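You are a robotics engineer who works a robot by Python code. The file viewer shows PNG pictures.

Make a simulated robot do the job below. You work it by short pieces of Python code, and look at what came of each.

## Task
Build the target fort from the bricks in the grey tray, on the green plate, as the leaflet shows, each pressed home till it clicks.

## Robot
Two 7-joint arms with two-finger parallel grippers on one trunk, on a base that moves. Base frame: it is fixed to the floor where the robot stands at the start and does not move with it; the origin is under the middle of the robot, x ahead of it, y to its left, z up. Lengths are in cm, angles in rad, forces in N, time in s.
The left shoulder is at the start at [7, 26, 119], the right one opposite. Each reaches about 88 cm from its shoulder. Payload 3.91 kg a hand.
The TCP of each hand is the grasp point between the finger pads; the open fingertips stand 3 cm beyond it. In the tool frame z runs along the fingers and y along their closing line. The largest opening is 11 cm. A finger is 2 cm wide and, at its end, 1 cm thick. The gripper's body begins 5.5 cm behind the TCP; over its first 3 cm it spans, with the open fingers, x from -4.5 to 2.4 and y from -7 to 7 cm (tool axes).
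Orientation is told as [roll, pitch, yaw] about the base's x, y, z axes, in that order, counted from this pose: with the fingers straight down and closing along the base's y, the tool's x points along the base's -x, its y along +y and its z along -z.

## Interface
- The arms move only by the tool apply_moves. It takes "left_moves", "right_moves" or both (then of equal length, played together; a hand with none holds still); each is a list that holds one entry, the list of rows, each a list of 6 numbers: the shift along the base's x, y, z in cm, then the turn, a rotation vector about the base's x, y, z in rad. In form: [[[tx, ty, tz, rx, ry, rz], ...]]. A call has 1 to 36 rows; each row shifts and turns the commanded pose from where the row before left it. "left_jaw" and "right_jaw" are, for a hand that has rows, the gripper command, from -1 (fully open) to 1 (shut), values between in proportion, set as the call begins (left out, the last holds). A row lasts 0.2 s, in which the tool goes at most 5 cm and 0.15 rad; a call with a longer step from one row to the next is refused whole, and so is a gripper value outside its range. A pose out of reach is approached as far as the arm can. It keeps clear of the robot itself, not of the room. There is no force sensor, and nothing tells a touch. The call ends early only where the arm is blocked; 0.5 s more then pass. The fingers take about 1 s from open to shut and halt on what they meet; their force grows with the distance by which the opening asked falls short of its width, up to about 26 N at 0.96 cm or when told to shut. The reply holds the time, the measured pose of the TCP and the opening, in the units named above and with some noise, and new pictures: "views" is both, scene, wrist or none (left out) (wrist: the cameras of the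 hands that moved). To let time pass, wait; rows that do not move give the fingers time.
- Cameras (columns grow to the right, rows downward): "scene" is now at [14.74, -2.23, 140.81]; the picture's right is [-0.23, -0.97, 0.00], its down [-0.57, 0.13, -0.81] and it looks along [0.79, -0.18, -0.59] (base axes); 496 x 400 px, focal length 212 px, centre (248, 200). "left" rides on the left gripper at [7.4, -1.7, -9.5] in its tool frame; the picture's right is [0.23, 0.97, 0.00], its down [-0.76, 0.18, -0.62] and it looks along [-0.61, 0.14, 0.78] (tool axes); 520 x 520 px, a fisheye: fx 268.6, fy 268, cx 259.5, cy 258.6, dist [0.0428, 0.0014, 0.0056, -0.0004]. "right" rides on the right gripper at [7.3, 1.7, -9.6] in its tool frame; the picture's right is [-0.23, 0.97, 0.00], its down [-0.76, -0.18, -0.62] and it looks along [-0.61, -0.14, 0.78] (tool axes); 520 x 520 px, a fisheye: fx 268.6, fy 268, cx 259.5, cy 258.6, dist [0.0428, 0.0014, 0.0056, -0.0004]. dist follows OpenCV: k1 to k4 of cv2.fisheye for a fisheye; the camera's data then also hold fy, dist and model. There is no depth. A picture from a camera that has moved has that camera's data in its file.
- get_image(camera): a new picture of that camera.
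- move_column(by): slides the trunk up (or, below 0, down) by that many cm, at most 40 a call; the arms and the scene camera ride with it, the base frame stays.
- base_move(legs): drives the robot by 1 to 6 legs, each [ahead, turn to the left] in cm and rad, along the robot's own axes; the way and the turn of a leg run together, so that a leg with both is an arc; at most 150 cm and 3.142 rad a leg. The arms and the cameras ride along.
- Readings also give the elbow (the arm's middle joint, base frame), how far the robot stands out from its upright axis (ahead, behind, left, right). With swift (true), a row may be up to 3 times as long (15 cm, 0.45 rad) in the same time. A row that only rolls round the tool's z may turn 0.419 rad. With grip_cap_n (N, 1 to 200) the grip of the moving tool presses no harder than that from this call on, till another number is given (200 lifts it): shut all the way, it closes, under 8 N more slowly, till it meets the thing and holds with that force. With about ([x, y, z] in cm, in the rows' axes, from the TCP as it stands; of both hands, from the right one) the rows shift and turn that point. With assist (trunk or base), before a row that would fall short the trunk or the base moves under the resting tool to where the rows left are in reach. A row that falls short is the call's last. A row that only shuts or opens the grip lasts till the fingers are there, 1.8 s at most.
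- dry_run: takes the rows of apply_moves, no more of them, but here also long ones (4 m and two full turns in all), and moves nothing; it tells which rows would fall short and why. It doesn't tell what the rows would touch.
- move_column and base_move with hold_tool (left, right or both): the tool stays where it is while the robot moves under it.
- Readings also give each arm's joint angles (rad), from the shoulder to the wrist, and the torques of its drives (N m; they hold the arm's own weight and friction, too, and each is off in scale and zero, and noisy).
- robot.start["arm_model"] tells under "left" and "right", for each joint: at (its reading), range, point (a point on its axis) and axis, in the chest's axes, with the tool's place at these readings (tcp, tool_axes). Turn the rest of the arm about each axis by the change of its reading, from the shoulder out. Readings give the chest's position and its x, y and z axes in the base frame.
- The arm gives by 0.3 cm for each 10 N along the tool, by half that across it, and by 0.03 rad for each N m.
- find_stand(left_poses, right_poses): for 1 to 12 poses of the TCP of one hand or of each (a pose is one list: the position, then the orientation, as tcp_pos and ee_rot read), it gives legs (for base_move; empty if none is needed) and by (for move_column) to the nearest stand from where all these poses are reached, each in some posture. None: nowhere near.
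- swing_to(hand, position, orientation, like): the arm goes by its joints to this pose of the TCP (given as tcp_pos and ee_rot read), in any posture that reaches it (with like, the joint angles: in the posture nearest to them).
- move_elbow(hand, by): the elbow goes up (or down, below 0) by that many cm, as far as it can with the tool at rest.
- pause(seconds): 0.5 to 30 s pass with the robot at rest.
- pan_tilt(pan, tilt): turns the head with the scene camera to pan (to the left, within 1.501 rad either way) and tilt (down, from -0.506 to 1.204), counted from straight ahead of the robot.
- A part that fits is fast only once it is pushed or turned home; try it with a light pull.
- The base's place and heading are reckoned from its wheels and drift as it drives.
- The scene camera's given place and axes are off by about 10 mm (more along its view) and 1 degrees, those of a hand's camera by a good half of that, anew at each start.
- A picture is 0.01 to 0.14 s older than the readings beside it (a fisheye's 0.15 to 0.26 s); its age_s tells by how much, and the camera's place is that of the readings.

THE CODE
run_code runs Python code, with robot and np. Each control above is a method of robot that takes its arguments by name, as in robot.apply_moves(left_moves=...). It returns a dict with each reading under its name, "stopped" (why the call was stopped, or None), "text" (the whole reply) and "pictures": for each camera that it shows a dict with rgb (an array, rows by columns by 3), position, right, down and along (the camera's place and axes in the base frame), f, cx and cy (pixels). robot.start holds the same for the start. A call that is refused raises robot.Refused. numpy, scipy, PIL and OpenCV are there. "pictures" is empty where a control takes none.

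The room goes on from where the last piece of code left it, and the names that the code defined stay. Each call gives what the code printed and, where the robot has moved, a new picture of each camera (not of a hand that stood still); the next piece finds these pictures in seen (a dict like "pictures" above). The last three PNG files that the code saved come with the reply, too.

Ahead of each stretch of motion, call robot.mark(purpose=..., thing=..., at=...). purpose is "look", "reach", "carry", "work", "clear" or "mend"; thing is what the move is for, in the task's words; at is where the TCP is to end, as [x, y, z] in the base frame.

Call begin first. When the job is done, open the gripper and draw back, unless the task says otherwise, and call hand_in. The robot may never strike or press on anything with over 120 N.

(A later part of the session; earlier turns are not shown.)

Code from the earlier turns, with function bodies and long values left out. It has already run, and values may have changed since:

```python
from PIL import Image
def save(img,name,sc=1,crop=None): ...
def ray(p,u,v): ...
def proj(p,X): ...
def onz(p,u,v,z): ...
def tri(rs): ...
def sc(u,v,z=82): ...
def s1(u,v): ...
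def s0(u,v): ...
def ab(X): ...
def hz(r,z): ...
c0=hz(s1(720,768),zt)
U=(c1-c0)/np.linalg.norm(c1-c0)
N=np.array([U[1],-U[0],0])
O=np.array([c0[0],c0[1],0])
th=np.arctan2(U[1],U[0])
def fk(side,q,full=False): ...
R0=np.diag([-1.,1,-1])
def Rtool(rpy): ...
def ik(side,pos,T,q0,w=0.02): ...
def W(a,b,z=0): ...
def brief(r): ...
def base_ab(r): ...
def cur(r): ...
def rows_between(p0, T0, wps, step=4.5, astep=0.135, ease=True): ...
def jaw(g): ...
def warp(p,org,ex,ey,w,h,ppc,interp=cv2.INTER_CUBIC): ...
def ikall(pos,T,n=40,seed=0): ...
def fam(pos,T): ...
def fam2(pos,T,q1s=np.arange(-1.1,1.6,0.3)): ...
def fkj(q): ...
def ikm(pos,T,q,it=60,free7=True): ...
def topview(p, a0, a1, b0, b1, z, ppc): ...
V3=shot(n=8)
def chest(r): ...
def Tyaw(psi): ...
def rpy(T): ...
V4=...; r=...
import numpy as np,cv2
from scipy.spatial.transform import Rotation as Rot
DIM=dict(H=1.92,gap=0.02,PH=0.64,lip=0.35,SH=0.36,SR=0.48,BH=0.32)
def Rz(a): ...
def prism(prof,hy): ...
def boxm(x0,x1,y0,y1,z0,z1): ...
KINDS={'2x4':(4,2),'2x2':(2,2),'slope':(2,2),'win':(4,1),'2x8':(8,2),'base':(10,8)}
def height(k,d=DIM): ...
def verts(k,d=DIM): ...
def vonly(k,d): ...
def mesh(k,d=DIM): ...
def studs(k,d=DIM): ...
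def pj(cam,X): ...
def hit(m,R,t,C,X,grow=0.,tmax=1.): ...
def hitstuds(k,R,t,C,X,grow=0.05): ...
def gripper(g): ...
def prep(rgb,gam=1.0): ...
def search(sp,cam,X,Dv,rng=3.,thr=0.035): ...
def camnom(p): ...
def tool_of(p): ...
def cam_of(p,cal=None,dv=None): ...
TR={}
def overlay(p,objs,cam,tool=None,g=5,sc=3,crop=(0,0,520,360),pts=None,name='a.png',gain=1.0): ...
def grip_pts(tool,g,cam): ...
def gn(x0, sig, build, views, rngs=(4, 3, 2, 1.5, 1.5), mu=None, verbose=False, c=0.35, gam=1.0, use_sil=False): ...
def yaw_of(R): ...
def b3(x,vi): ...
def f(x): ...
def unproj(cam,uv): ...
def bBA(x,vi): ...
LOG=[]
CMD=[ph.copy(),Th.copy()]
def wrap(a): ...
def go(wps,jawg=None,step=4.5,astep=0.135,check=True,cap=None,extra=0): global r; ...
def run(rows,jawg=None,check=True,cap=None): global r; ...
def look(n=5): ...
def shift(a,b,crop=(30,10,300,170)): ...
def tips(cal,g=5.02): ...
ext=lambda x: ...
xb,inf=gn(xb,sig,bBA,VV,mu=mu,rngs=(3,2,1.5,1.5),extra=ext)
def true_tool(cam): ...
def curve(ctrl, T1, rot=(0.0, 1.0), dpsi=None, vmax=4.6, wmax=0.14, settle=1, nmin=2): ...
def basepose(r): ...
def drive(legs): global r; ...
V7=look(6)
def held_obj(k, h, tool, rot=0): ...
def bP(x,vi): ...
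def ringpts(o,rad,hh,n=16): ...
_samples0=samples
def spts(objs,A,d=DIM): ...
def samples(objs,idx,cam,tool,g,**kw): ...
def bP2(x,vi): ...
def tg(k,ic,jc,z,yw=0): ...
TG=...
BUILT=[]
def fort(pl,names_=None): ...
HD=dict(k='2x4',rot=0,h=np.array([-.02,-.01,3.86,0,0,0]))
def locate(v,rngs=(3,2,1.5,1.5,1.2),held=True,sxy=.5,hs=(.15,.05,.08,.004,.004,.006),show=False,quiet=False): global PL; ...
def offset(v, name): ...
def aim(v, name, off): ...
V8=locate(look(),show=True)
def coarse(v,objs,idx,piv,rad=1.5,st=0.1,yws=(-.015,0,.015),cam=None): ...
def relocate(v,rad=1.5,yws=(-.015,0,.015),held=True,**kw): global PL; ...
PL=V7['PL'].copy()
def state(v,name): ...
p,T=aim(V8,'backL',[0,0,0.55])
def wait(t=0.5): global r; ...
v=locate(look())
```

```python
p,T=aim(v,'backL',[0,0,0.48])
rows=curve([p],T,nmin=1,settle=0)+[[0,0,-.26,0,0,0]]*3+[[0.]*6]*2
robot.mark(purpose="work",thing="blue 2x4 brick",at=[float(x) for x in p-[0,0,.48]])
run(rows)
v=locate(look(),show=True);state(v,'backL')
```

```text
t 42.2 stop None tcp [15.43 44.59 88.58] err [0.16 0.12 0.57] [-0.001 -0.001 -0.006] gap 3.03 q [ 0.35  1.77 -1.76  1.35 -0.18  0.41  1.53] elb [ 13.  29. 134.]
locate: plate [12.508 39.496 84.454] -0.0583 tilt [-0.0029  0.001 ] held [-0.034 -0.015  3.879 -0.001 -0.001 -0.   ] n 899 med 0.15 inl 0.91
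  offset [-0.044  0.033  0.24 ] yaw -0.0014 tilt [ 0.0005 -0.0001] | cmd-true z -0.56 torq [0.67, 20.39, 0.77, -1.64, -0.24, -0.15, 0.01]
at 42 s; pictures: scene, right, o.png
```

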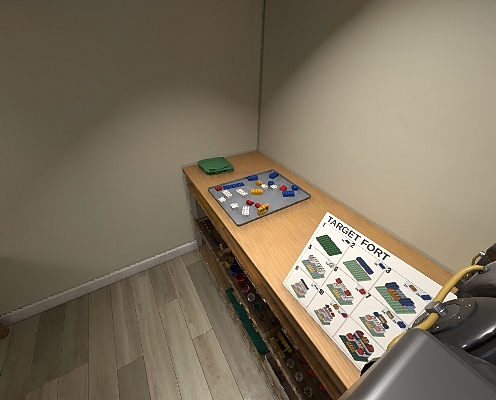

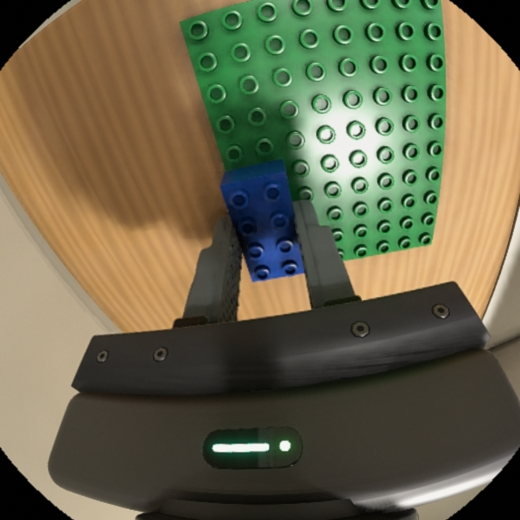

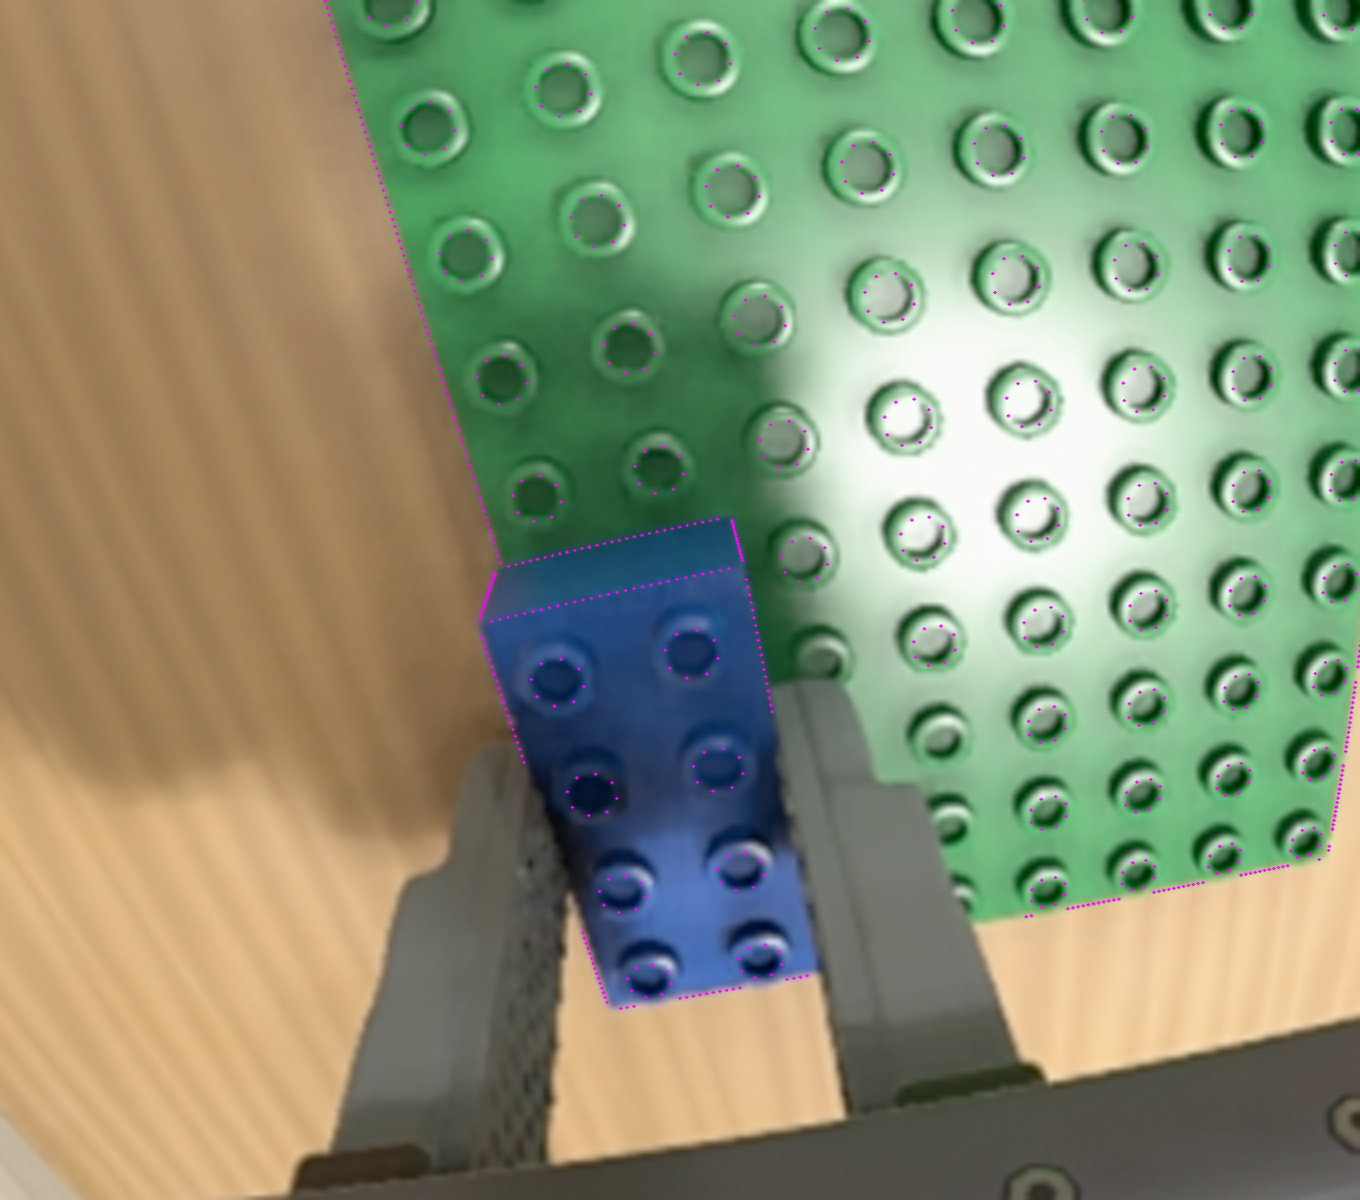

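```python
run([[0,0,-.3,0,0,0]]*2+[[0.]*6]*2)
v=locate(look());state(v,'backL')
```

```text
t 43.1 stop None tcp [15.45 44.57 88.49] err [0.16 0.15 1.08] [-0.003 -0.002 -0.005] gap 3.03 q [ 0.35  1.77 -1.76  1.34 -0.18  0.42  1.53] elb [ 13.  30. 134.]
locate: plate [12.56  39.558 84.564] -0.0603 tilt [-0.0028  0.0006] held [-0.034 -0.016  3.881 -0.001 -0.001 -0.   ] n 900 med 0.15 inl 0.91
  offset [-0.045  0.032  0.189] yaw -0.0013 tilt [ 0.0017 -0.0046] | cmd-true z -1.22 torq [0.24, 14.16, 0.63, -0.42, -0.32, -0.32, -0.02]
at 43 s; pictures: scene
```

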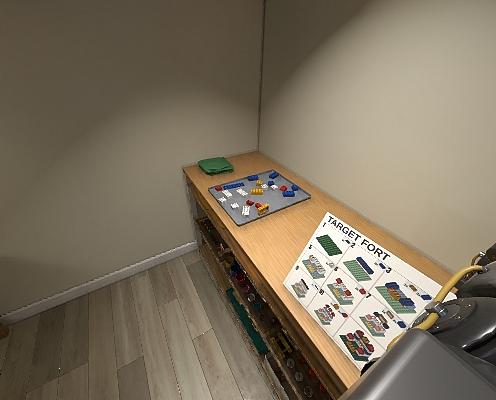

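```python
run([[0,0,-.3,0,0,0]]*2+[[0.]*6]*2)
v=locate(look());state(v,'backL')
```

```text
t 44.0 stop None tcp [15.48 44.71 88.33] err [0.27 0.05 1.52] [-0.002 -0.004 -0.005] gap 3.03 q [ 0.35  1.76 -1.77  1.33 -0.17  0.42  1.54] elb [ 13.  29. 134.]
locate: plate [12.574 39.448 84.425] -0.0589 tilt [-0.002  -0.0003] held [-0.029 -0.015  3.854 -0.001 -0.001 -0.   ] n 903 med 0.15 inl 0.91
  offset [-0.039  0.034 -0.082] yaw -0.0013 tilt [ 0.002  -0.0045] | cmd-true z -1.39 torq [0.25, 11.82, -0.05, -0.11, -0.45, -0.64, 0.04]
at 44 s; pictures: scene
```

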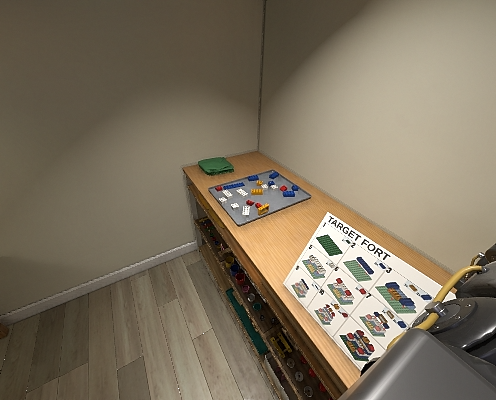

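```python
run([[0,0,.6,0,0,0]]*2+[[0,0,.3,0,0,0],[0,0,.25,0,0,0]]+[[0.]*6]*2)
v=locate(look(),show=True);state(v,'backL')
```

```text
t 45.7 stop None tcp [15.46 44.51 88.64] err [0.14 0.21 0.08] [ 0.002  0.004 -0.005] gap 3.03 q [ 0.34  1.78 -1.75  1.35 -0.18  0.41  1.53] elb [ 13.  29. 135.]
locate: plate [12.488 39.356 84.457] -0.0621 tilt [-0.0008 -0.0013] held [-0.028 -0.015  3.852 -0.001 -0.001 -0.   ] n 578 med 0.32 inl 0.67
  offset [-0.163  0.191  0.392] yaw 0.0008 tilt [-0.      0.0011] | cmd-true z -0.14 torq [-0.01, 26.05, 1.26, -3.55, -0.16, 0.03, -0.02]
at 46 s; pictures: scene, right, left, o.png
```

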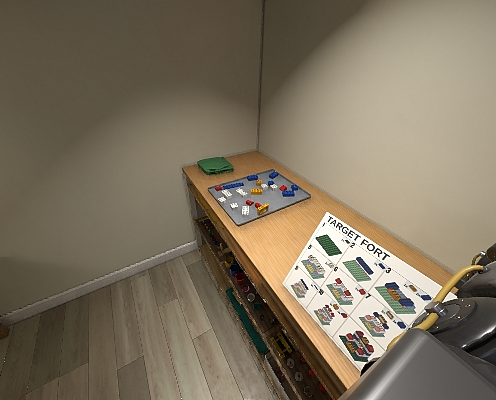

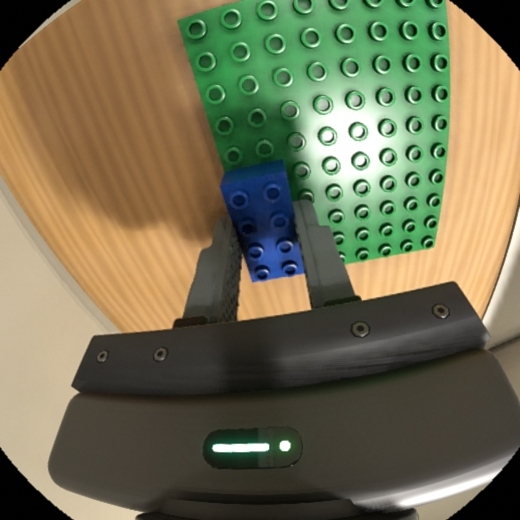

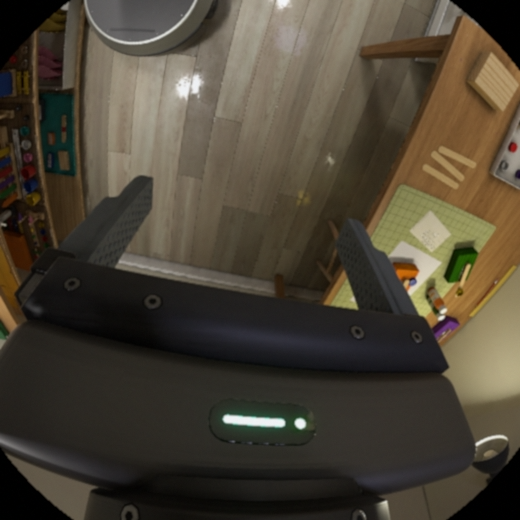

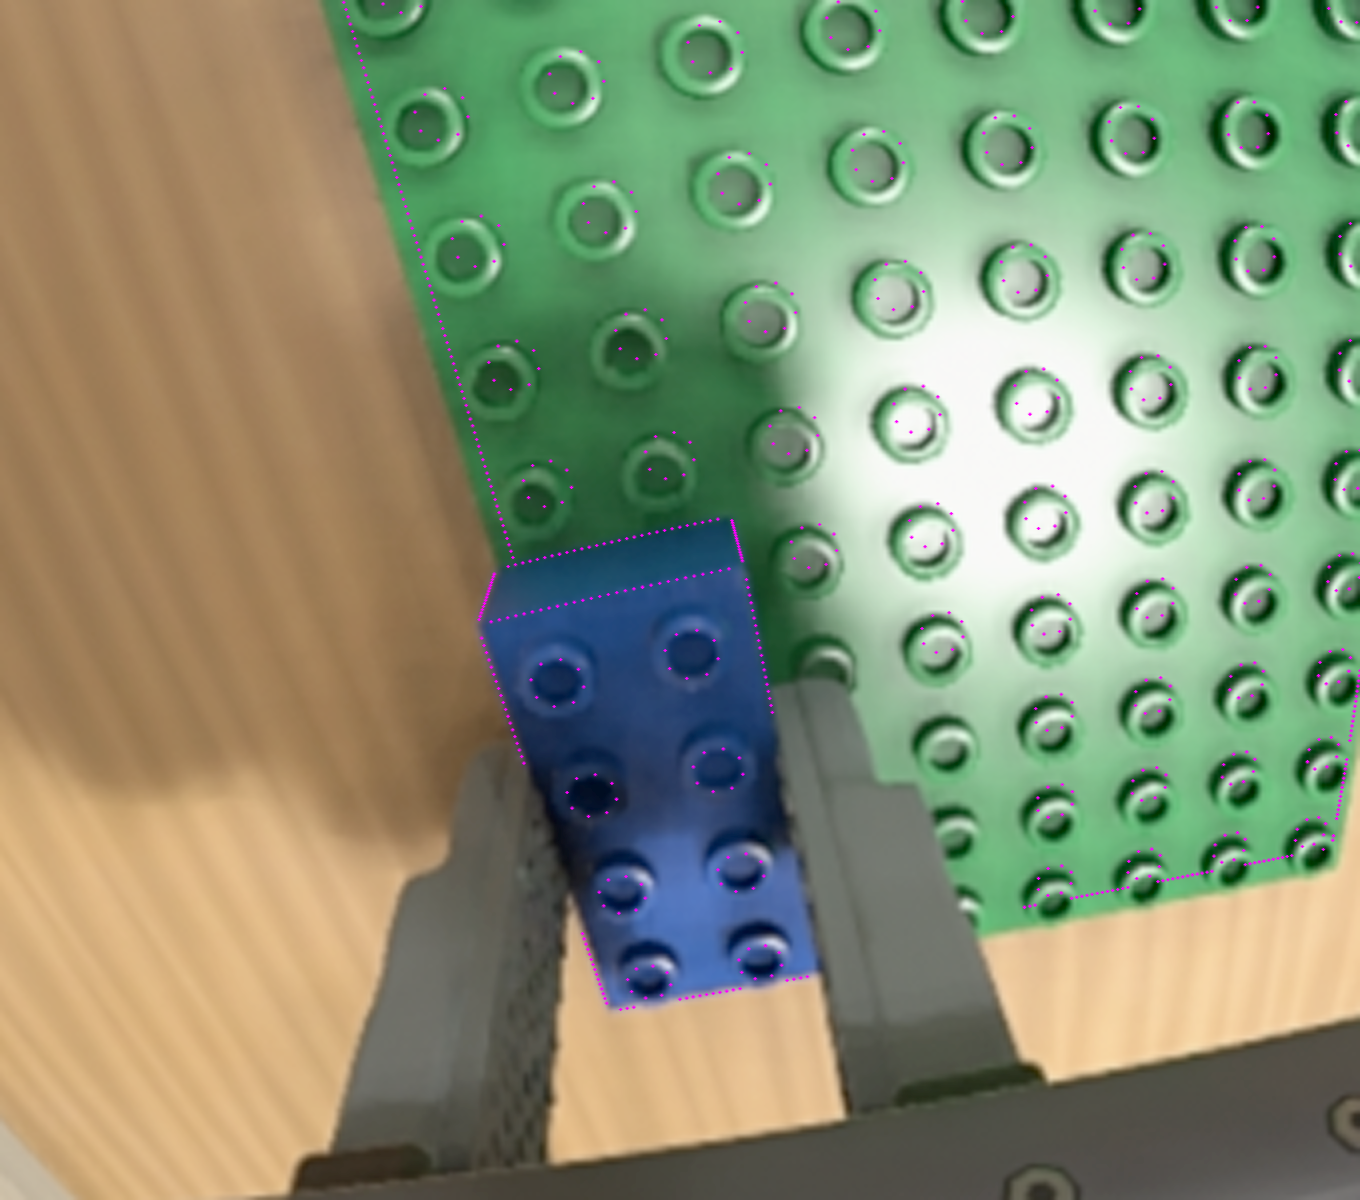

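```python
def carry_PL(v0,v1):
    # plate pose for v1 if it kept its pose relative to the camera
    t0=v0['tool'];t1=true_tool(cam_of(v1));Rd=t1[1]@t0[1].T
    return np.r_[t1[0]+Rd@(v0['PL'][:3]-t0[0]),v0['PL'][3]+yaw_of(Rd)]
vs=LOG[-2]
PL=carry_PL(vs,v);v=locate(v);state(v,'backL')
```

```text
locate: plate [12.599 39.539 84.943] -0.06 tilt [-0.0031 -0.0049] held [-0.028 -0.015  3.852 -0.001 -0.001 -0.   ] n 902 med 0.16 inl 0.92
  offset [-0.038  0.036 -0.094] yaw -0.0012 tilt [ 0.0017 -0.0027] | cmd-true z -0.14 torq [-0.01, 26.05, 1.26, -3.55, -0.16, 0.03, -0.02]
at 46 s; pictures: none, as the robot has not moved
```

```python
TRA={n:dict(k=o['k'],ab=ab(o['t']),yaw=wrap(yaw_of(o['R'])-th)) for n,o in TR.items()}
ZF=84.15
def tray_objs(ns=None): return [dict(k=TRA[n]['k'],t=W(*TRA[n]['ab'][:2],ZF),R=Rz(th+TRA[n]['yaw'])) for n in (ns or list(TRA))]
BSTAR=-34.6
def plan_drive(a1):
    a0,b0,f0=base_ab(r);Ld=a1-a0
    # one arc: trade the side error against the heading error
    A_=np.array([-Ld/2,50.]);y=np.array([BSTAR-b0+Ld*f0,-50*f0]);d=float(np.clip(A_@y/(A_@A_),-.04,.04))
    if abs(d)<0.004: d=0.
    bp,h=basepose(r);b1=bp+Ld*np.array([np.cos(h+d/2),np.sin(h+d/2),0])
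    back=lambda P,T:(bp+Rz(-d)@(P-b1),Rz(-d)@T)
    return [[float(Ld),d]],back
def release(name,gap,down=0.3):
    BUILT.append(name)
    robot.mark(purpose="clear",thing=THING,at=[float(x) for x in CMD[0]+[0,0,5]])
    if down: run([[0,0,-down,0,0,0],[0.]*6],check=False)
    run([[0.]*6],jawg=gap,check=False)
def j7yaw():
    return wrap(yaw_of(CMD[1]@R0.T)-th-np.pi/2)+np.pi/2   # yaw in (-90,270) deg
def to_tray(n,psi,thing,gap,x=22,zh=94.0,up=5.0,zmid=None):
    global THING,v
    THING=thing;o=TRA[n];P=W(*o['ab'][:2],zh)
    legs,back=plan_drive(o['ab'][0]-x);Pc,Tc=back(P,Tyaw(psi))
    robot.mark(purpose="reach",thing=thing,at=[float(x) for x in W(*o['ab'][:2],ZF+3.85)])
    c1=CMD[0]+[0,0,up];ctrl=[c1,c1+[0,0,1.5]]+([np.r_[Pc[:2],zmid]] if zmid else [])+[Pc]
    rows=curve(ctrl,Tc,rot=(0.2,1),dpsi=psi-j7yaw()-legs[0][1],settle=0)
    k=2
    run(rows) if abs(gap-r['right_finger_gap'])<0.35 else (run(rows[:k+1]),run(rows[k+1:],jawg=gap))
    drive(legs);wait();v=look();return locate_tray(v,n)
def locate_tray(v,n,rad=1.6,show=True,ex=()):
    global O,U,N,th,PL,TRA
    ns=list(TRA);objs=tray_objs();piv=objs[ns.index(n)]['t'].copy();C=cam_of(v)[0]
    idx=[i for i,o in enumerate(objs) if np.linalg.norm(o['t']-C)<38]
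    d,yw,s1_,s2_=coarse(v,objs,idx,piv,rad,yws=(-.02,-.01,0,.01,.02))
    def b(x,vi):
        cam=cam_of(v,dv=np.r_[0,0,0,x[4:6],0]);tool=true_tool(cam)
        ob=[dict(k=o['k'],t=piv+Rz(x[3])@(o['t']-piv)+x[:3],R=Rz(x[3])@o['R']) for o in objs]
        for j,i in enumerate(idx):
            e=x[6+3*j:9+3*j];ob[i]['t']=ob[i]['t']+[e[0],e[1],0];ob[i]['R']=Rz(e[2])@ob[i]['R']
        return cam,ob,idx,DIM,tool,v['g']
    sg=np.concatenate([[.1,.1,.03] if ns[i]==n else [.04,.04,.012] for i in idx])
    x,inf=gn(np.r_[d,yw,0,0,np.zeros(3*len(idx))],np.r_[1,1,.2,.03,.005,.005,sg],b,[v],rngs=(3,2,1.5,1.5))
    cam,ob,_,_,tool,g=b(x,0)
    sh=lambda X:piv+Rz(x[3])@(X-piv)+np.r_[x[:2],0]
    Oz=sh(O+[0,0,piv[2]]);O=np.r_[Oz[:2],0];U=Rz(x[3])@U;N=Rz(x[3])@N;th=th+x[3];PL=np.r_[sh(PL[:3]),PL[3]+x[3]]
    for i in idx: TRA[ns[i]].update(ab=ab(ob[i]['t']),yaw=wrap(yaw_of(ob[i]['R'])-th))
    v.update(tool=tool,obj=ob[ns.index(n)],cam=cam,objs=ob)
    j=idx.index(ns.index(n))
    print('tray: coarse %.2f/%.2f'%(s1_,s2_),'shift',x[:4].round(3),'tilt',x[4:6].round(4),'own',x[6+3*j:9+3*j].round(3),'max other',np.abs(x[6:].reshape(-1,3)).max(0).round(3),'n',inf['n'],'med %.2f inl %.2f'%(inf['med'],inf['inl']),'base',base_ab(r).round(3))
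    if show: overlay(v,ob,cam,tool,g,3,(30,0,490,330),name='o.png',gain=1.4)
    return v
PL=vs['PL'].copy();THING="blue 2x4 brick"
release('backL',4.6,down=0.36)
v=to_tray('B2',TRA['B2']['yaw']+np.pi,"blue 2x4 brick",4.6)
```

```text
t 46.5 stop None tcp [15.33 44.68 88.21] err [ 0.13 -0.01  0.01] [ 0.001  0.003 -0.005] gap 3.03 q [ 0.34  1.77 -1.76  1.35 -0.17  0.41  1.53] elb [ 13.  29. 134.]
t 47.0 stop None tcp [15.33 44.67 88.21] err [ 0.13 -0.    0.01] [ 0.002  0.001 -0.005] gap 4.54 q [ 0.35  1.77 -1.76  1.35 -0.17  0.41  1.53] elb [ 13.  29. 134.]
t 49.7 stop None tcp [29.97 43.15 93.93] err [ 0.07  0.07 -0.07] [-0.001  0.003 -0.001] gap 4.54 q [-0.09  1.8  -0.88  1.37 -0.64  0.39  0.38] elb [ 17.  29. 136.]
drive t 53.9 None base [ 70.932 -34.694  -0.007] tcp [92.08 43.25 94.03] err [-0.19 -0.25  0.03] [ 0.001  0.002 -0.005]
t 54.4 tcp [92.12 43.25 94.02] err [-0.16 -0.23  0.02]
tray: coarse 0.59/0.43 shift [ 0.081  0.911 -0.054  0.001] tilt [-0.0025  0.0001] own [-0.019 -0.017 -0.003] max other [0.019 0.017 0.003] n 585 med 0.21 inl 0.81 base [ 70.424 -34.029  -0.008]
at 54 s; pictures: scene, right, left, o.png
```

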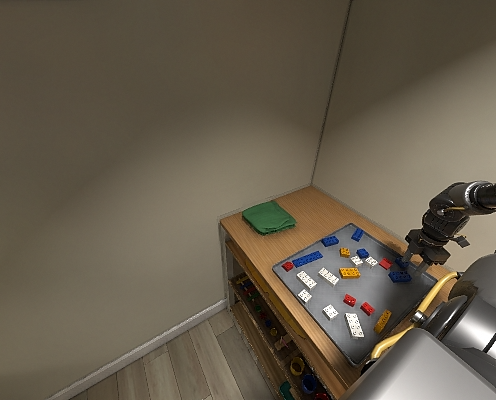

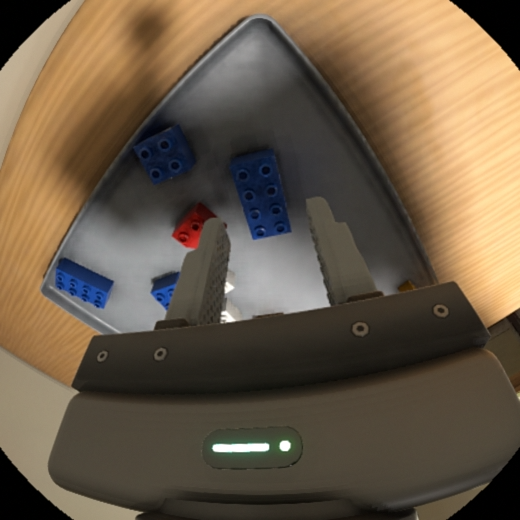

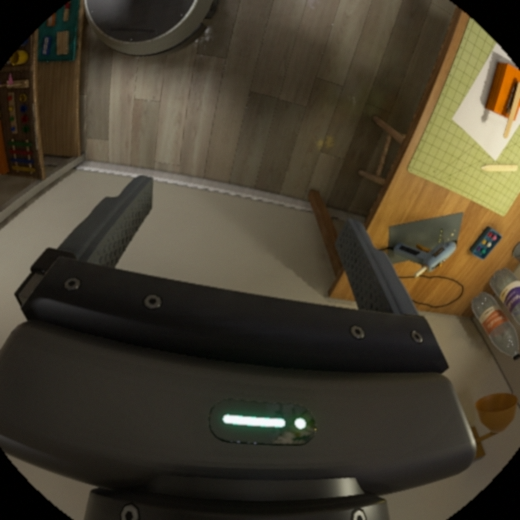

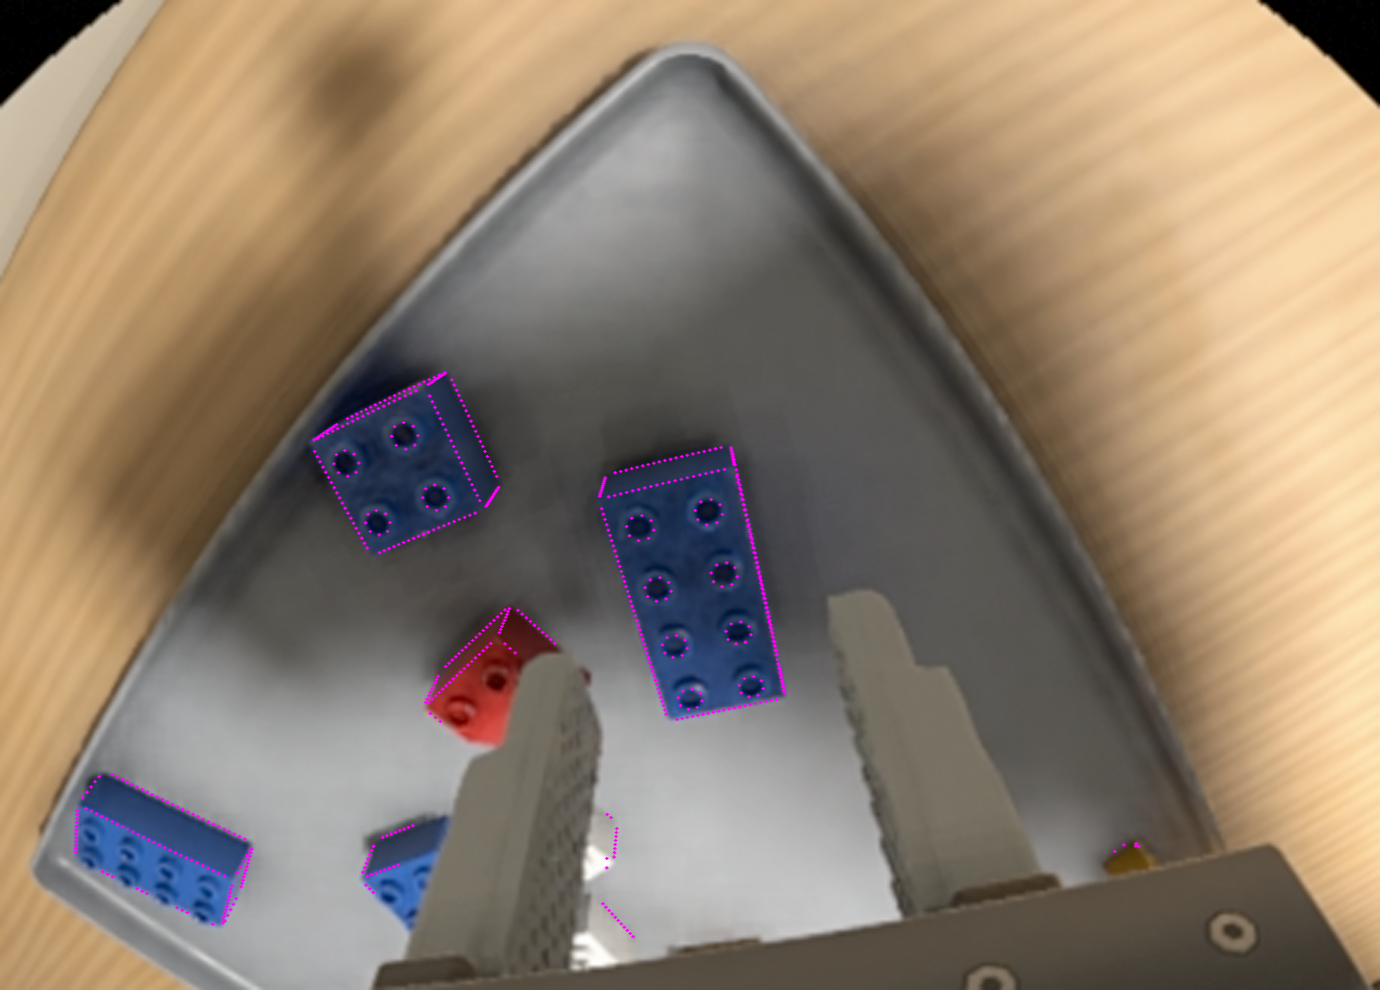

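```python
def rect(c,yaw,hx,hy,n=12):
    P=np.array([[-hx,-hy],[hx,-hy],[hx,hy],[-hx,hy],[-hx,-hy]]);P=np.vstack([np.linspace(P[i],P[i+1],n) for i in range(4)])
    return c[:2]+P@Rz(yaw)[:2,:2].T
def sdist(P,c,yaw,hx,hy):
    Q=np.abs((P-c[:2])@Rz(yaw)[:2,:2])-[hx,hy];return (np.linalg.norm(np.maximum(Q,0),axis=1)+np.minimum(Q.max(1),0)).min()
def clearance(n,rot,gap,gone=(),xo=0.):
    ns=[m for m in TRA if m not in gone or m==n];ob=dict(zip(ns,tray_objs(ns)));o=ob[n];yw=yaw_of(o['R'])-rot*np.pi/2;out=[]
    for sg in (-1,1):
        c=o['t']+Rz(yw)@np.array([xo,sg*(gap/2+.5),0]);F=rect(c,yw,1,.5)
        for m,q in ob.items():
            if m==n: continue
            nx,ny=KINDS[q['k']];out.append((round(float(min(sdist(F,q['t'],yaw_of(q['R']),nx*.8,ny*.8),sdist(rect(q['t'],yaw_of(q['R']),nx*.8,ny*.8),c,yw,1,.5))),2),m))
        A=np.array([ab(np.r_[f,0])[:2] for f in F]);out.append((round(float(min((A-RIM[0]).min(),(RIM[1]-A).min())),2),'rim'))
    return min(out)
cam=v['cam'];f3=lambda u,w_:((u+.5)/3-.5+30,(w_+.5)/3-.5)
for z in (85.0,85.4,85.8):
    print(z,[ab(hz(unproj(cam,f3(*p)),z))[:2].round(1) for p in [(620,75),(330,400),(60,790),(760,80),(1010,410),(1215,830),(140,925)]])
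print([ab(hz(unproj(cam,f3(*p)),84.15))[:2].round(1) for p in [(660,90),(75,830),(735,100),(1160,800),(150,905)]])
```

```text
85.0 [array([85.7, 53.2]), array([95.5, 52.9]), array([114.4,  53.5]), array([83.6, 51.3]), array([83.6, 41.9]), array([84.1, 24. ]), array([119.2,  48. ])]
85.4 [array([85.7, 53.2]), array([95.3, 52.9]), array([113.8,  53.5]), array([83.7, 51.2]), array([83.7, 42.1]), array([84.1, 24.6]), array([118.5,  48. ])]
85.8 [array([85.7, 53.1]), array([95.1, 52.8]), array([113.3,  53.4]), array([83.7, 51.2]), array([83.7, 42.2]), array([84.2, 25.1]), array([117.8,  48.1])]
[array([85.2, 52.6]), array([117.3,  52.4]), array([84.2, 51.3]), array([85.3, 26.1]), array([118.8,  48.1])]
at 54 s; pictures: none, as the robot has not moved
```

```python
O0=np.array([c0[0],c0[1],0]);th0=0.6260638199839315;U0=np.array([np.cos(th0),np.sin(th0),0]);N0=np.array([U0[1],-U0[0],0])
W0=lambda a,b,z:O0+a*U0+b*N0+np.array([0,0,z])
cams={'V3':bBA(xb,0)[0],'V4':bBA(xb,1)[0],'V5':bBA(xb,2)[0]}
def strip(v,cam,org,e1,e2,L1,L2,ppc=40):
    xs=np.arange(int(L1*ppc))/ppc;ys=np.arange(int(L2*ppc))/ppc;X,Y=np.meshgrid(xs,ys)
    uv=pj(cam,org+X.reshape(-1,1)*e1+Y.reshape(-1,1)*e2).astype(np.float32).reshape(X.shape+(2,))
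    return cv2.remap(v['rgb'],uv[...,0],uv[...,1],cv2.INTER_CUBIC)
ims=[]
for (a0,b0,e1,e2) in [(117.5,28,N0,U0),(81.5,14,N0,U0),(96,50.5,U0,N0)]:
    row=[]
    for nme,vv in (('V3',V3),('V4',V4)):
        im=strip(vv,cams[nme],W0(a0,b0,85.3),e1,e2,20,6,36)
        for k in range(6): cv2.line(im,(0,k*36),(14,k*36),(255,0,255),1);cv2.line(im,(700,k*36),(720,k*36),(255,0,255),1)
        row.append(im)
    ims.append(np.hstack(row))
Image.fromarray(np.vstack(ims)).save('a.png')
print([ (c[0]-O0)@np.c_[U0,N0,[0,0,1]] for c in cams.values()])
```

```text
[array([109.0319,  -5.0377, 118.0258]), array([ 88.0126,  35.2782, 111.6937]), array([ 87.2914,  37.9156, 101.0179])]
at 54 s; pictures: a.png
```

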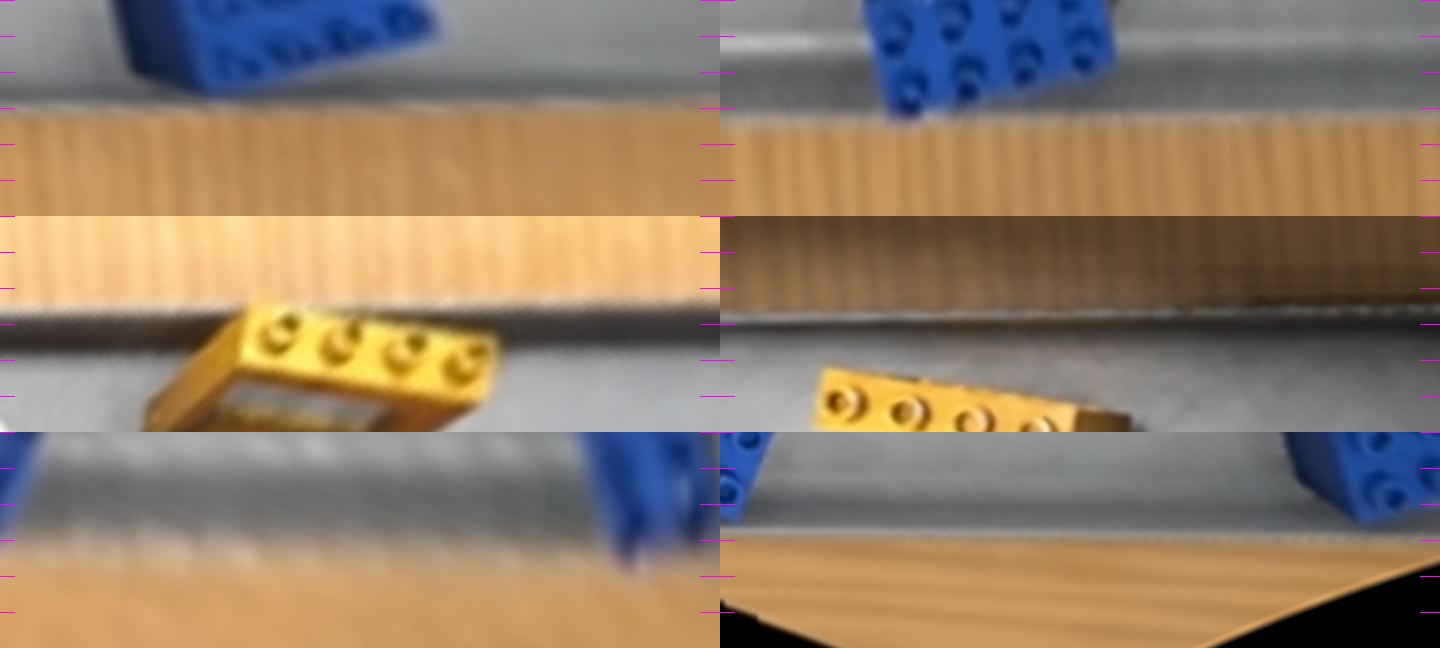

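```python
print([((hz(unproj(cams['V3'],((u+.5)/4.5-.5+30,(w_+.5)/4.5-.5)),85.65)-O0)@np.c_[U0,N0]).round(2) for u,w_ in [(100,215),(300,112),(600,8)]])
RIM=np.array([[84.5,6.3],[120.1,52.85]])
for n in TRA:
    nx,ny=KINDS[TRA[n]['k']]
    print(n,TRA[n]['ab'][:2].round(1),round(np.degrees(TRA[n]['yaw'])),'| across',clearance(n,0,ny*1.6+.8),'| along',clearance(n,1,nx*1.6+.8))
```

```text
[array([87.78,  5.72]), array([94.24,  5.68]), array([102.19,   5.94])]
B2 [92.5 43.1] -118 | across (1.26, 'r4') | along (2.9, 'r4')
B3 [113.6  49.1] -74 | across (2.01, 'rim') | along (-0.91, 'rim')
B4 [117.6  35.5] -104 | across (-0.65, 'rim') | along (0.4, 'rim')
b1 [106.2  41.3] -107 | across (-0.28, 'w4') | along (0.91, 'w3')
b2 [95.3 50.4] -113 | across (0.33, 'rim') | along (-0.74, 'rim')
P [116.4  21. ] -99 | across (0.54, 'rim') | along (-0.48, 'r1')
O [103.2  28.7] -120 | across (2.57, 'w3') | along (1.66, 'W1')
o [110.3  35.4] -135 | across (0.45, 'w3') | along (1.03, 'w3')
W1 [106.3  20.7] -172 | across (2.26, 'O') | along (2.69, 'r2')
W2 [109.6  13.1] -177 | across (1.26, 'w2') | along (1.76, 'P')
W3 [91.2 14. ] 144 | across (2.12, 'w1') | along (1.92, 'r2')
w1 [97.5 11.2] 176 | across (1.66, 'W3') | along (1.96, 'W3')
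w2 [105.5   8.2] -173 | across (-1.2, 'rim') | along (0.54, 'rim')
w3 [105.1  35.3] 167 | across (0.24, 'w4') | along (-0.13, 'o')
w4 [101.8  39.8] 179 | across (0.5, 'w3') | along (-0.14, 'b1')
r1 [117.9  12. ] 6 | across (-0.43, 'P') | along (-0.87, 'rim')
r2 [96.9 20.3] -68 | across (0.42, 'r3') | along (2.04, 'W3')
r3 [92.  22.7] -88 | across (0.68, 'win') | along (1.97, 'r2')
r4 [98.4 44.3] 90 | across (1.1, 'B2') | along (0.75, 'w4')
win [87.2 21.8] -81 | across (0.41, 'rim') | along (1.04, 'rim')
at 54 s; pictures: none, as the robot has not moved
```

```python
def grasp(v,n,rot=None,hz_=3.85,xo=0.,yo=0.,close=True):
    global HD
    o=v['obj'];tool=v['tool'];ty=yaw_of(tool[1]@R0.T);d=wrap(yaw_of(o['R'])-ty)
    k=int(np.round(d/(np.pi/2)));dy=d-k*np.pi/2
    if rot is not None: assert k%2==rot%2,(k,rot)
    T=Rz(dy)@v['cmd'][1]
    want=o['t']+[0,0,hz_]-(Rz(dy)@tool[1])@np.array([xo,yo,0])
    p=v['cmd'][0]+want-tool[0]
    print('grasp shift',(want-tool[0]).round(2),'turn',round(dy,3),'rot',k%4)
    run(curve([p+[0,0,3.5],p+[0,0,2.5],p],T,rot=(0,.5),vmax=2.6,settle=0))
    h=np.array([xo,0,hz_,0,0,0.]);HD=dict(k=o['k'],rot=k%4,h=h,h0=h.copy(),name=n)
    if close: return shut()
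def shut():
    run([[0.]*6],jawg=0,check=False);v=look();inhand(v);return v
def inhand(v,sig=(.25,.05,.12,.004,.006,.008),show=True):
    cam=cam_of(v);tool=true_tool(cam)
    def b(x,vi): return cam,[held_obj(HD['k'],x,tool,HD['rot'])],[0],DIM,tool,v['g']+.1
    x,inf=gn(HD['h'],sig,b,[v],rngs=(4,3,2,1.5,1.2),mu=HD['h0']);HD['h']=x.copy();HD['h0']=x.copy()
    print('in hand',x.round(3),'sd',inf['sd'][:3].round(3),'n',inf['n'],'med %.2f inl %.2f'%(inf['med'],inf['inl']),'gap',v['g'])
    if show: overlay(v,b(x,0)[1],cam,tool,v['g']+.1,5,(160,110,370,320),name='h.png',gain=1.5)
v=grasp(v,'B2',0)
```

```text
grasp shift [ 0.24  1.05 -6.08] turn 0.009 rot 2
t 56.1 stop None tcp [92.43 43.3  87.91] err [-0.03 -0.22 -0.01] [-0.001  0.002 -0.007] gap 4.54 q [-0.13  1.62 -0.72  1.25 -0.75  0.29  0.27] elb [ 79.  30. 130.]
t 57.4 stop None tcp [92.58 43.29 87.96] err [ 0.09 -0.13  0.04] [-0.001  0.002 -0.007] gap 3.08 q [-0.13  1.62 -0.72  1.25 -0.76  0.29  0.26] elb [ 79.  30. 130.]
in hand [ 0.007 -0.018  3.749 -0.    -0.001  0.003] sd [0.025 0.012 0.037] n 165 med 0.18 inl 0.88 gap 3.08
at 57 s; pictures: scene, right, h.png
```

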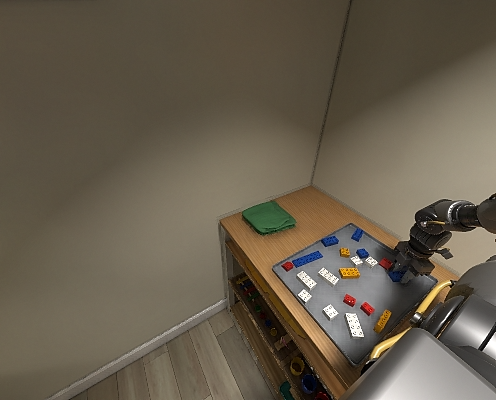

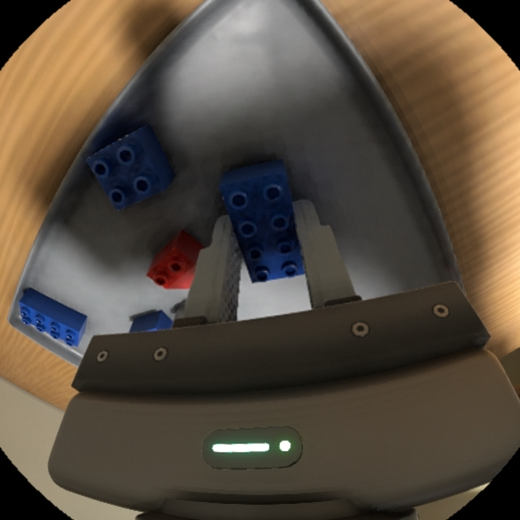

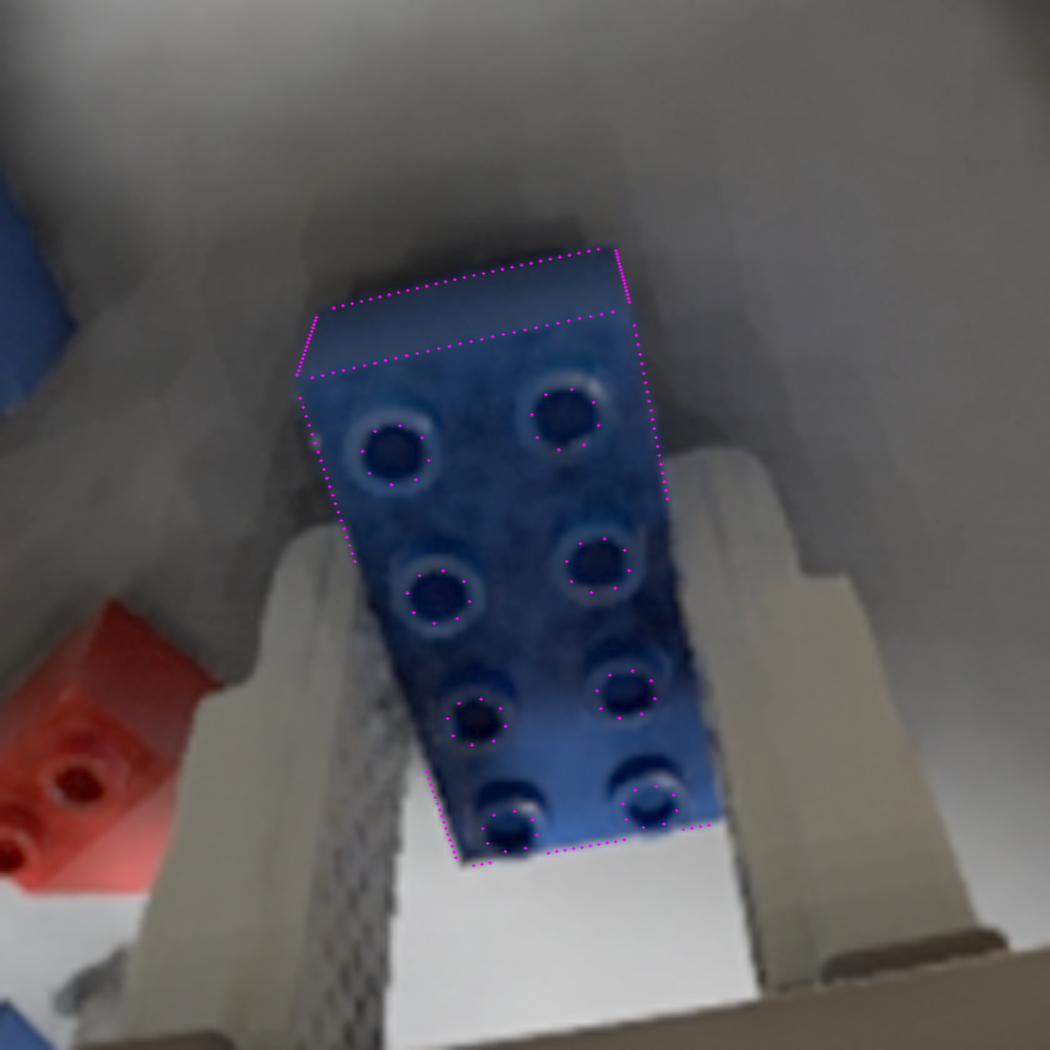

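```python
def fort_top(): return max([TG[n]['t'][2]+height(TG[n]['k']) for n in BUILT]+[0])+0.4
def to_plate(name,psi,x=5.,up=6.0,zc=None,side=(0,0)):
    global v
    TRA.pop(HD['name'],None);t=TG[name];pw=wrap(PL[3]-th-np.pi)
    T=Tyaw(psi+pw);tw=PL[:3]+Rz(PL[3])@t['t']-T@HD['h'][:3]
    per={'2x2':np.pi/2,'slope':2*np.pi}.get(t['k'],np.pi)
    e=(psi+np.pi+HD['rot']*np.pi/2-t['yaw']+per/2)%per-per/2;assert abs(e)<.05,e
    zc=max(fort_top()+2.6,6.0) if zc is None else zc
    P=tw+[0,0,zc-t['t'][2]]+Rz(PL[3])@np.r_[side,0]
    legs,back=plan_drive(ab(P)[0]-x);Pc,Tc=back(P,T)
    robot.mark(purpose="carry",thing=THING,at=[float(q) for q in tw])
    c1=CMD[0]+[0,0,up]
    run(curve([c1,c1+[0,0,2],Pc],Tc,rot=(0.15,1),dpsi=psi+pw-j7yaw()-legs[0][1],settle=0))
    drive(legs);wait();v=relocate(look(),show=True);state(v,name);return v
def approach(name,off,via=None,vmax=3,show=False):
    global v
    p,T=aim(v,name,off);dz=CMD[0][2]-p[2]
    ctrl=[p+[0,0,dz*.9],p+[0,0,dz*.6],p] if dz>1.2 else [p]
    run(curve(ctrl,T,rot=(0,.5),vmax=vmax,settle=2,nmin=1))
    v=relocate(look(),rad=.5,yws=(0,),show=show) if dz>1.2 else locate(look(),show=show)
    return state(v,name)
v=to_plate('backR',0.)
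```

```text
t 60.1 stop None tcp [74.88 44.54 94.13] err [-0.02 -0.16 -0.04] [ 0.003  0.002 -0.007] gap 3.08 q [ 0.36  1.93 -1.75  1.48 -0.21  0.43  1.48] elb [ 73.  29. 140.]
drive t 63.6 None base [  4.604 -34.982  -0.009] tcp [ 8.96 43.53 94.1 ] err [-0.07 -0.12 -0.07] [ 0.004  0.    -0.006]
t 64.1 tcp [ 8.98 43.56 94.09] err [-0.04 -0.13 -0.08]
coarse [-0.7 -0.5] 0 score 0.91 next 0.65
locate: plate [11.73  39.481 84.329] -0.0597 tilt [-0.0011  0.0005] held [ 0.038 -0.012  3.712 -0.    -0.     0.003] n 768 med 0.25 inl 0.75
  offset [-0.685 -0.668  5.989] yaw -0.0118 tilt [0.0002 0.0029] | cmd-true z 0.14 torq [-0.51, 24.65, 1.49, -3.41, -0.03, -0.08, 0.01]
at 64 s; pictures: scene, right, left, o.png
```

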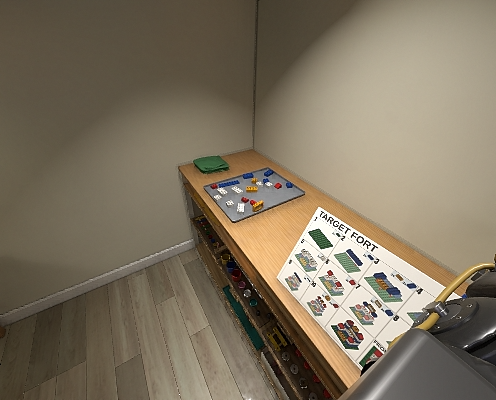

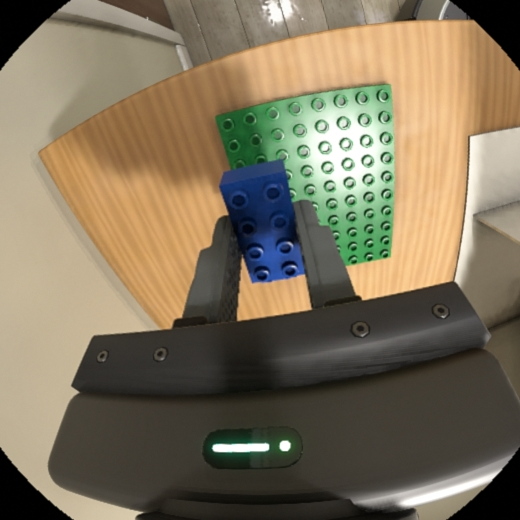

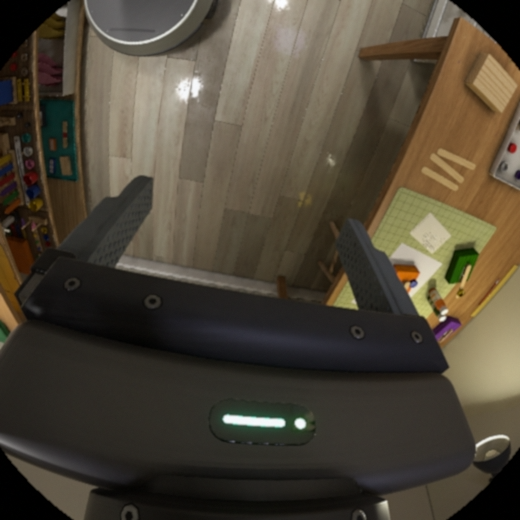

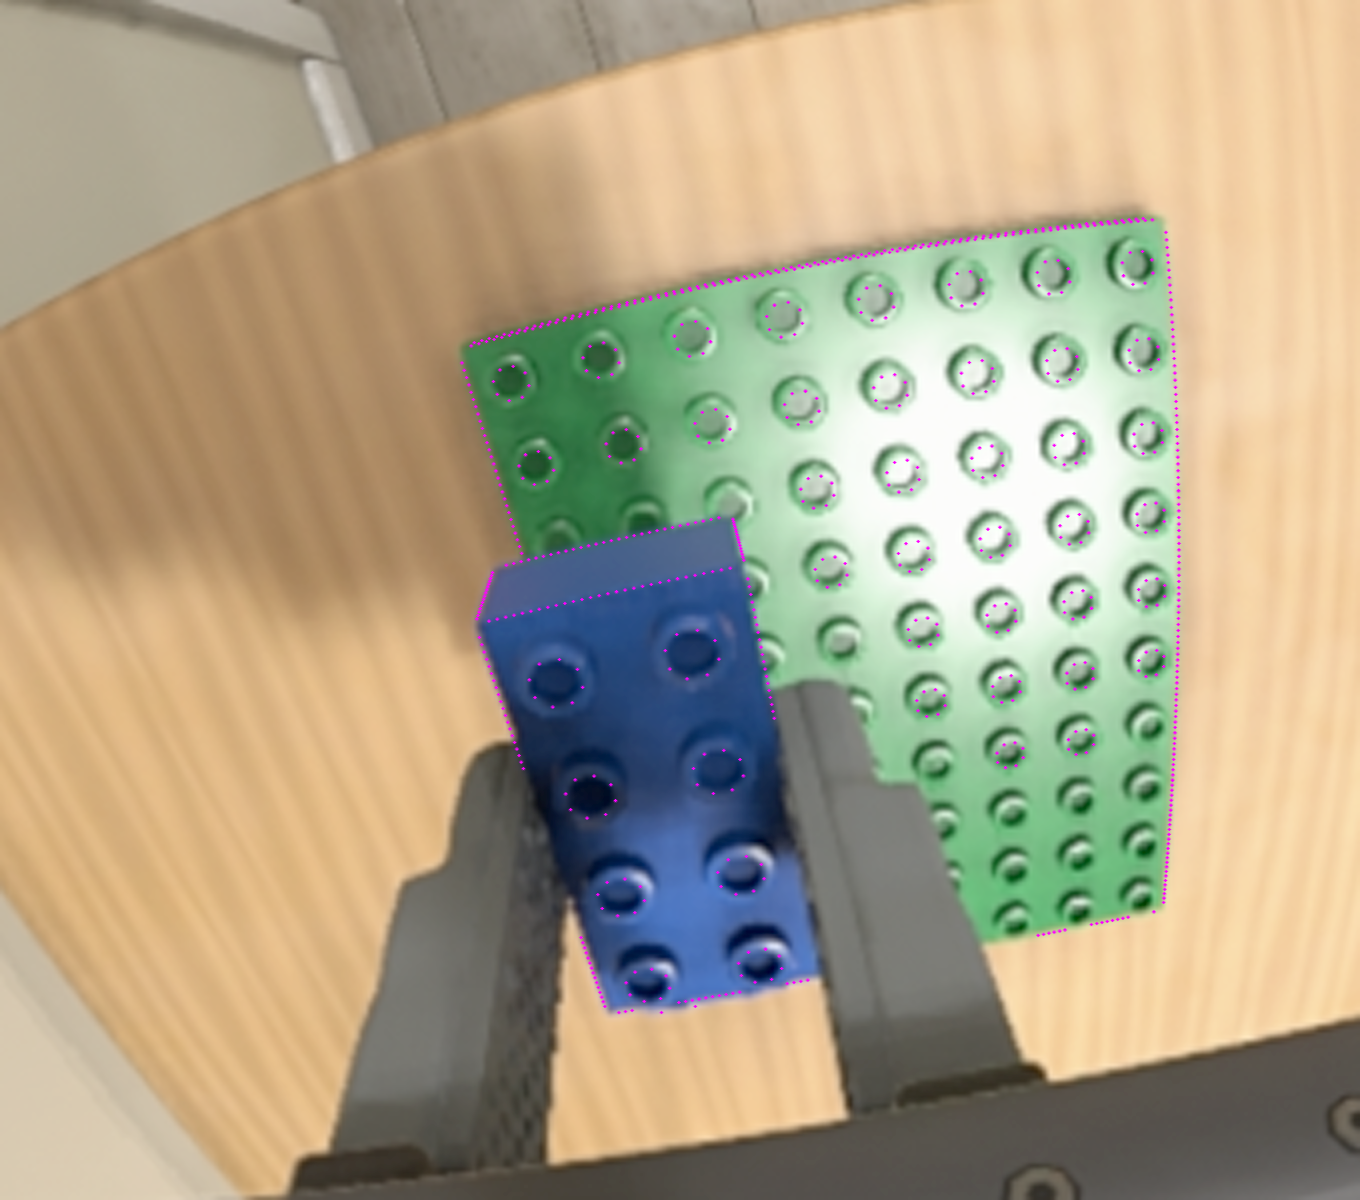

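```python
def approach(name,off,lead=(0,0),vmax=2.6,show=False):
    global v
    p,T=aim(v,name,off);dz=CMD[0][2]-p[2];ld=Rz(PL[3])@np.r_[lead,0]
    ctrl=[p+ld*1.6+[0,0,dz*.95],p+ld*1.6+[0,0,dz*.6],p+ld*.8+[0,0,dz*.2],p] if dz>1.2 else [p]
    run(curve(ctrl,T,rot=(0,.5),vmax=vmax,settle=2,nmin=1))
    v=relocate(look(),rad=.5,yws=(0,),show=show) if dz>1.2 else locate(look(),show=show)
    return state(v,name)
approach('backR',[.25,0,.75],lead=(.4,0),show=True)
```

```text
t 66.2 stop None tcp [ 8.02 44.16 88.91] err [-0.03 -0.11 -0.02] [ 0.001  0.004 -0.009] gap 3.08 q [ 0.41  1.8  -1.91  1.36 -0.09  0.42  1.51] elb [  8.  29. 135.]
coarse [0.1 0.1] 0 score 0.96 next 0.68
locate: plate [11.857 39.485 84.407] -0.0616 tilt [-0.0029  0.0025] held [ 0.02  -0.018  3.733 -0.    -0.001  0.003] n 800 med 0.21 inl 0.80
  offset [0.297 0.052 0.677] yaw -0.0014 tilt [-0.0016  0.0049] | cmd-true z 0.12 torq [-0.17, 25.4, 0.41, -3.05, 0.0, -0.21, 0.09]
at 66 s; pictures: scene, right, o.png
```

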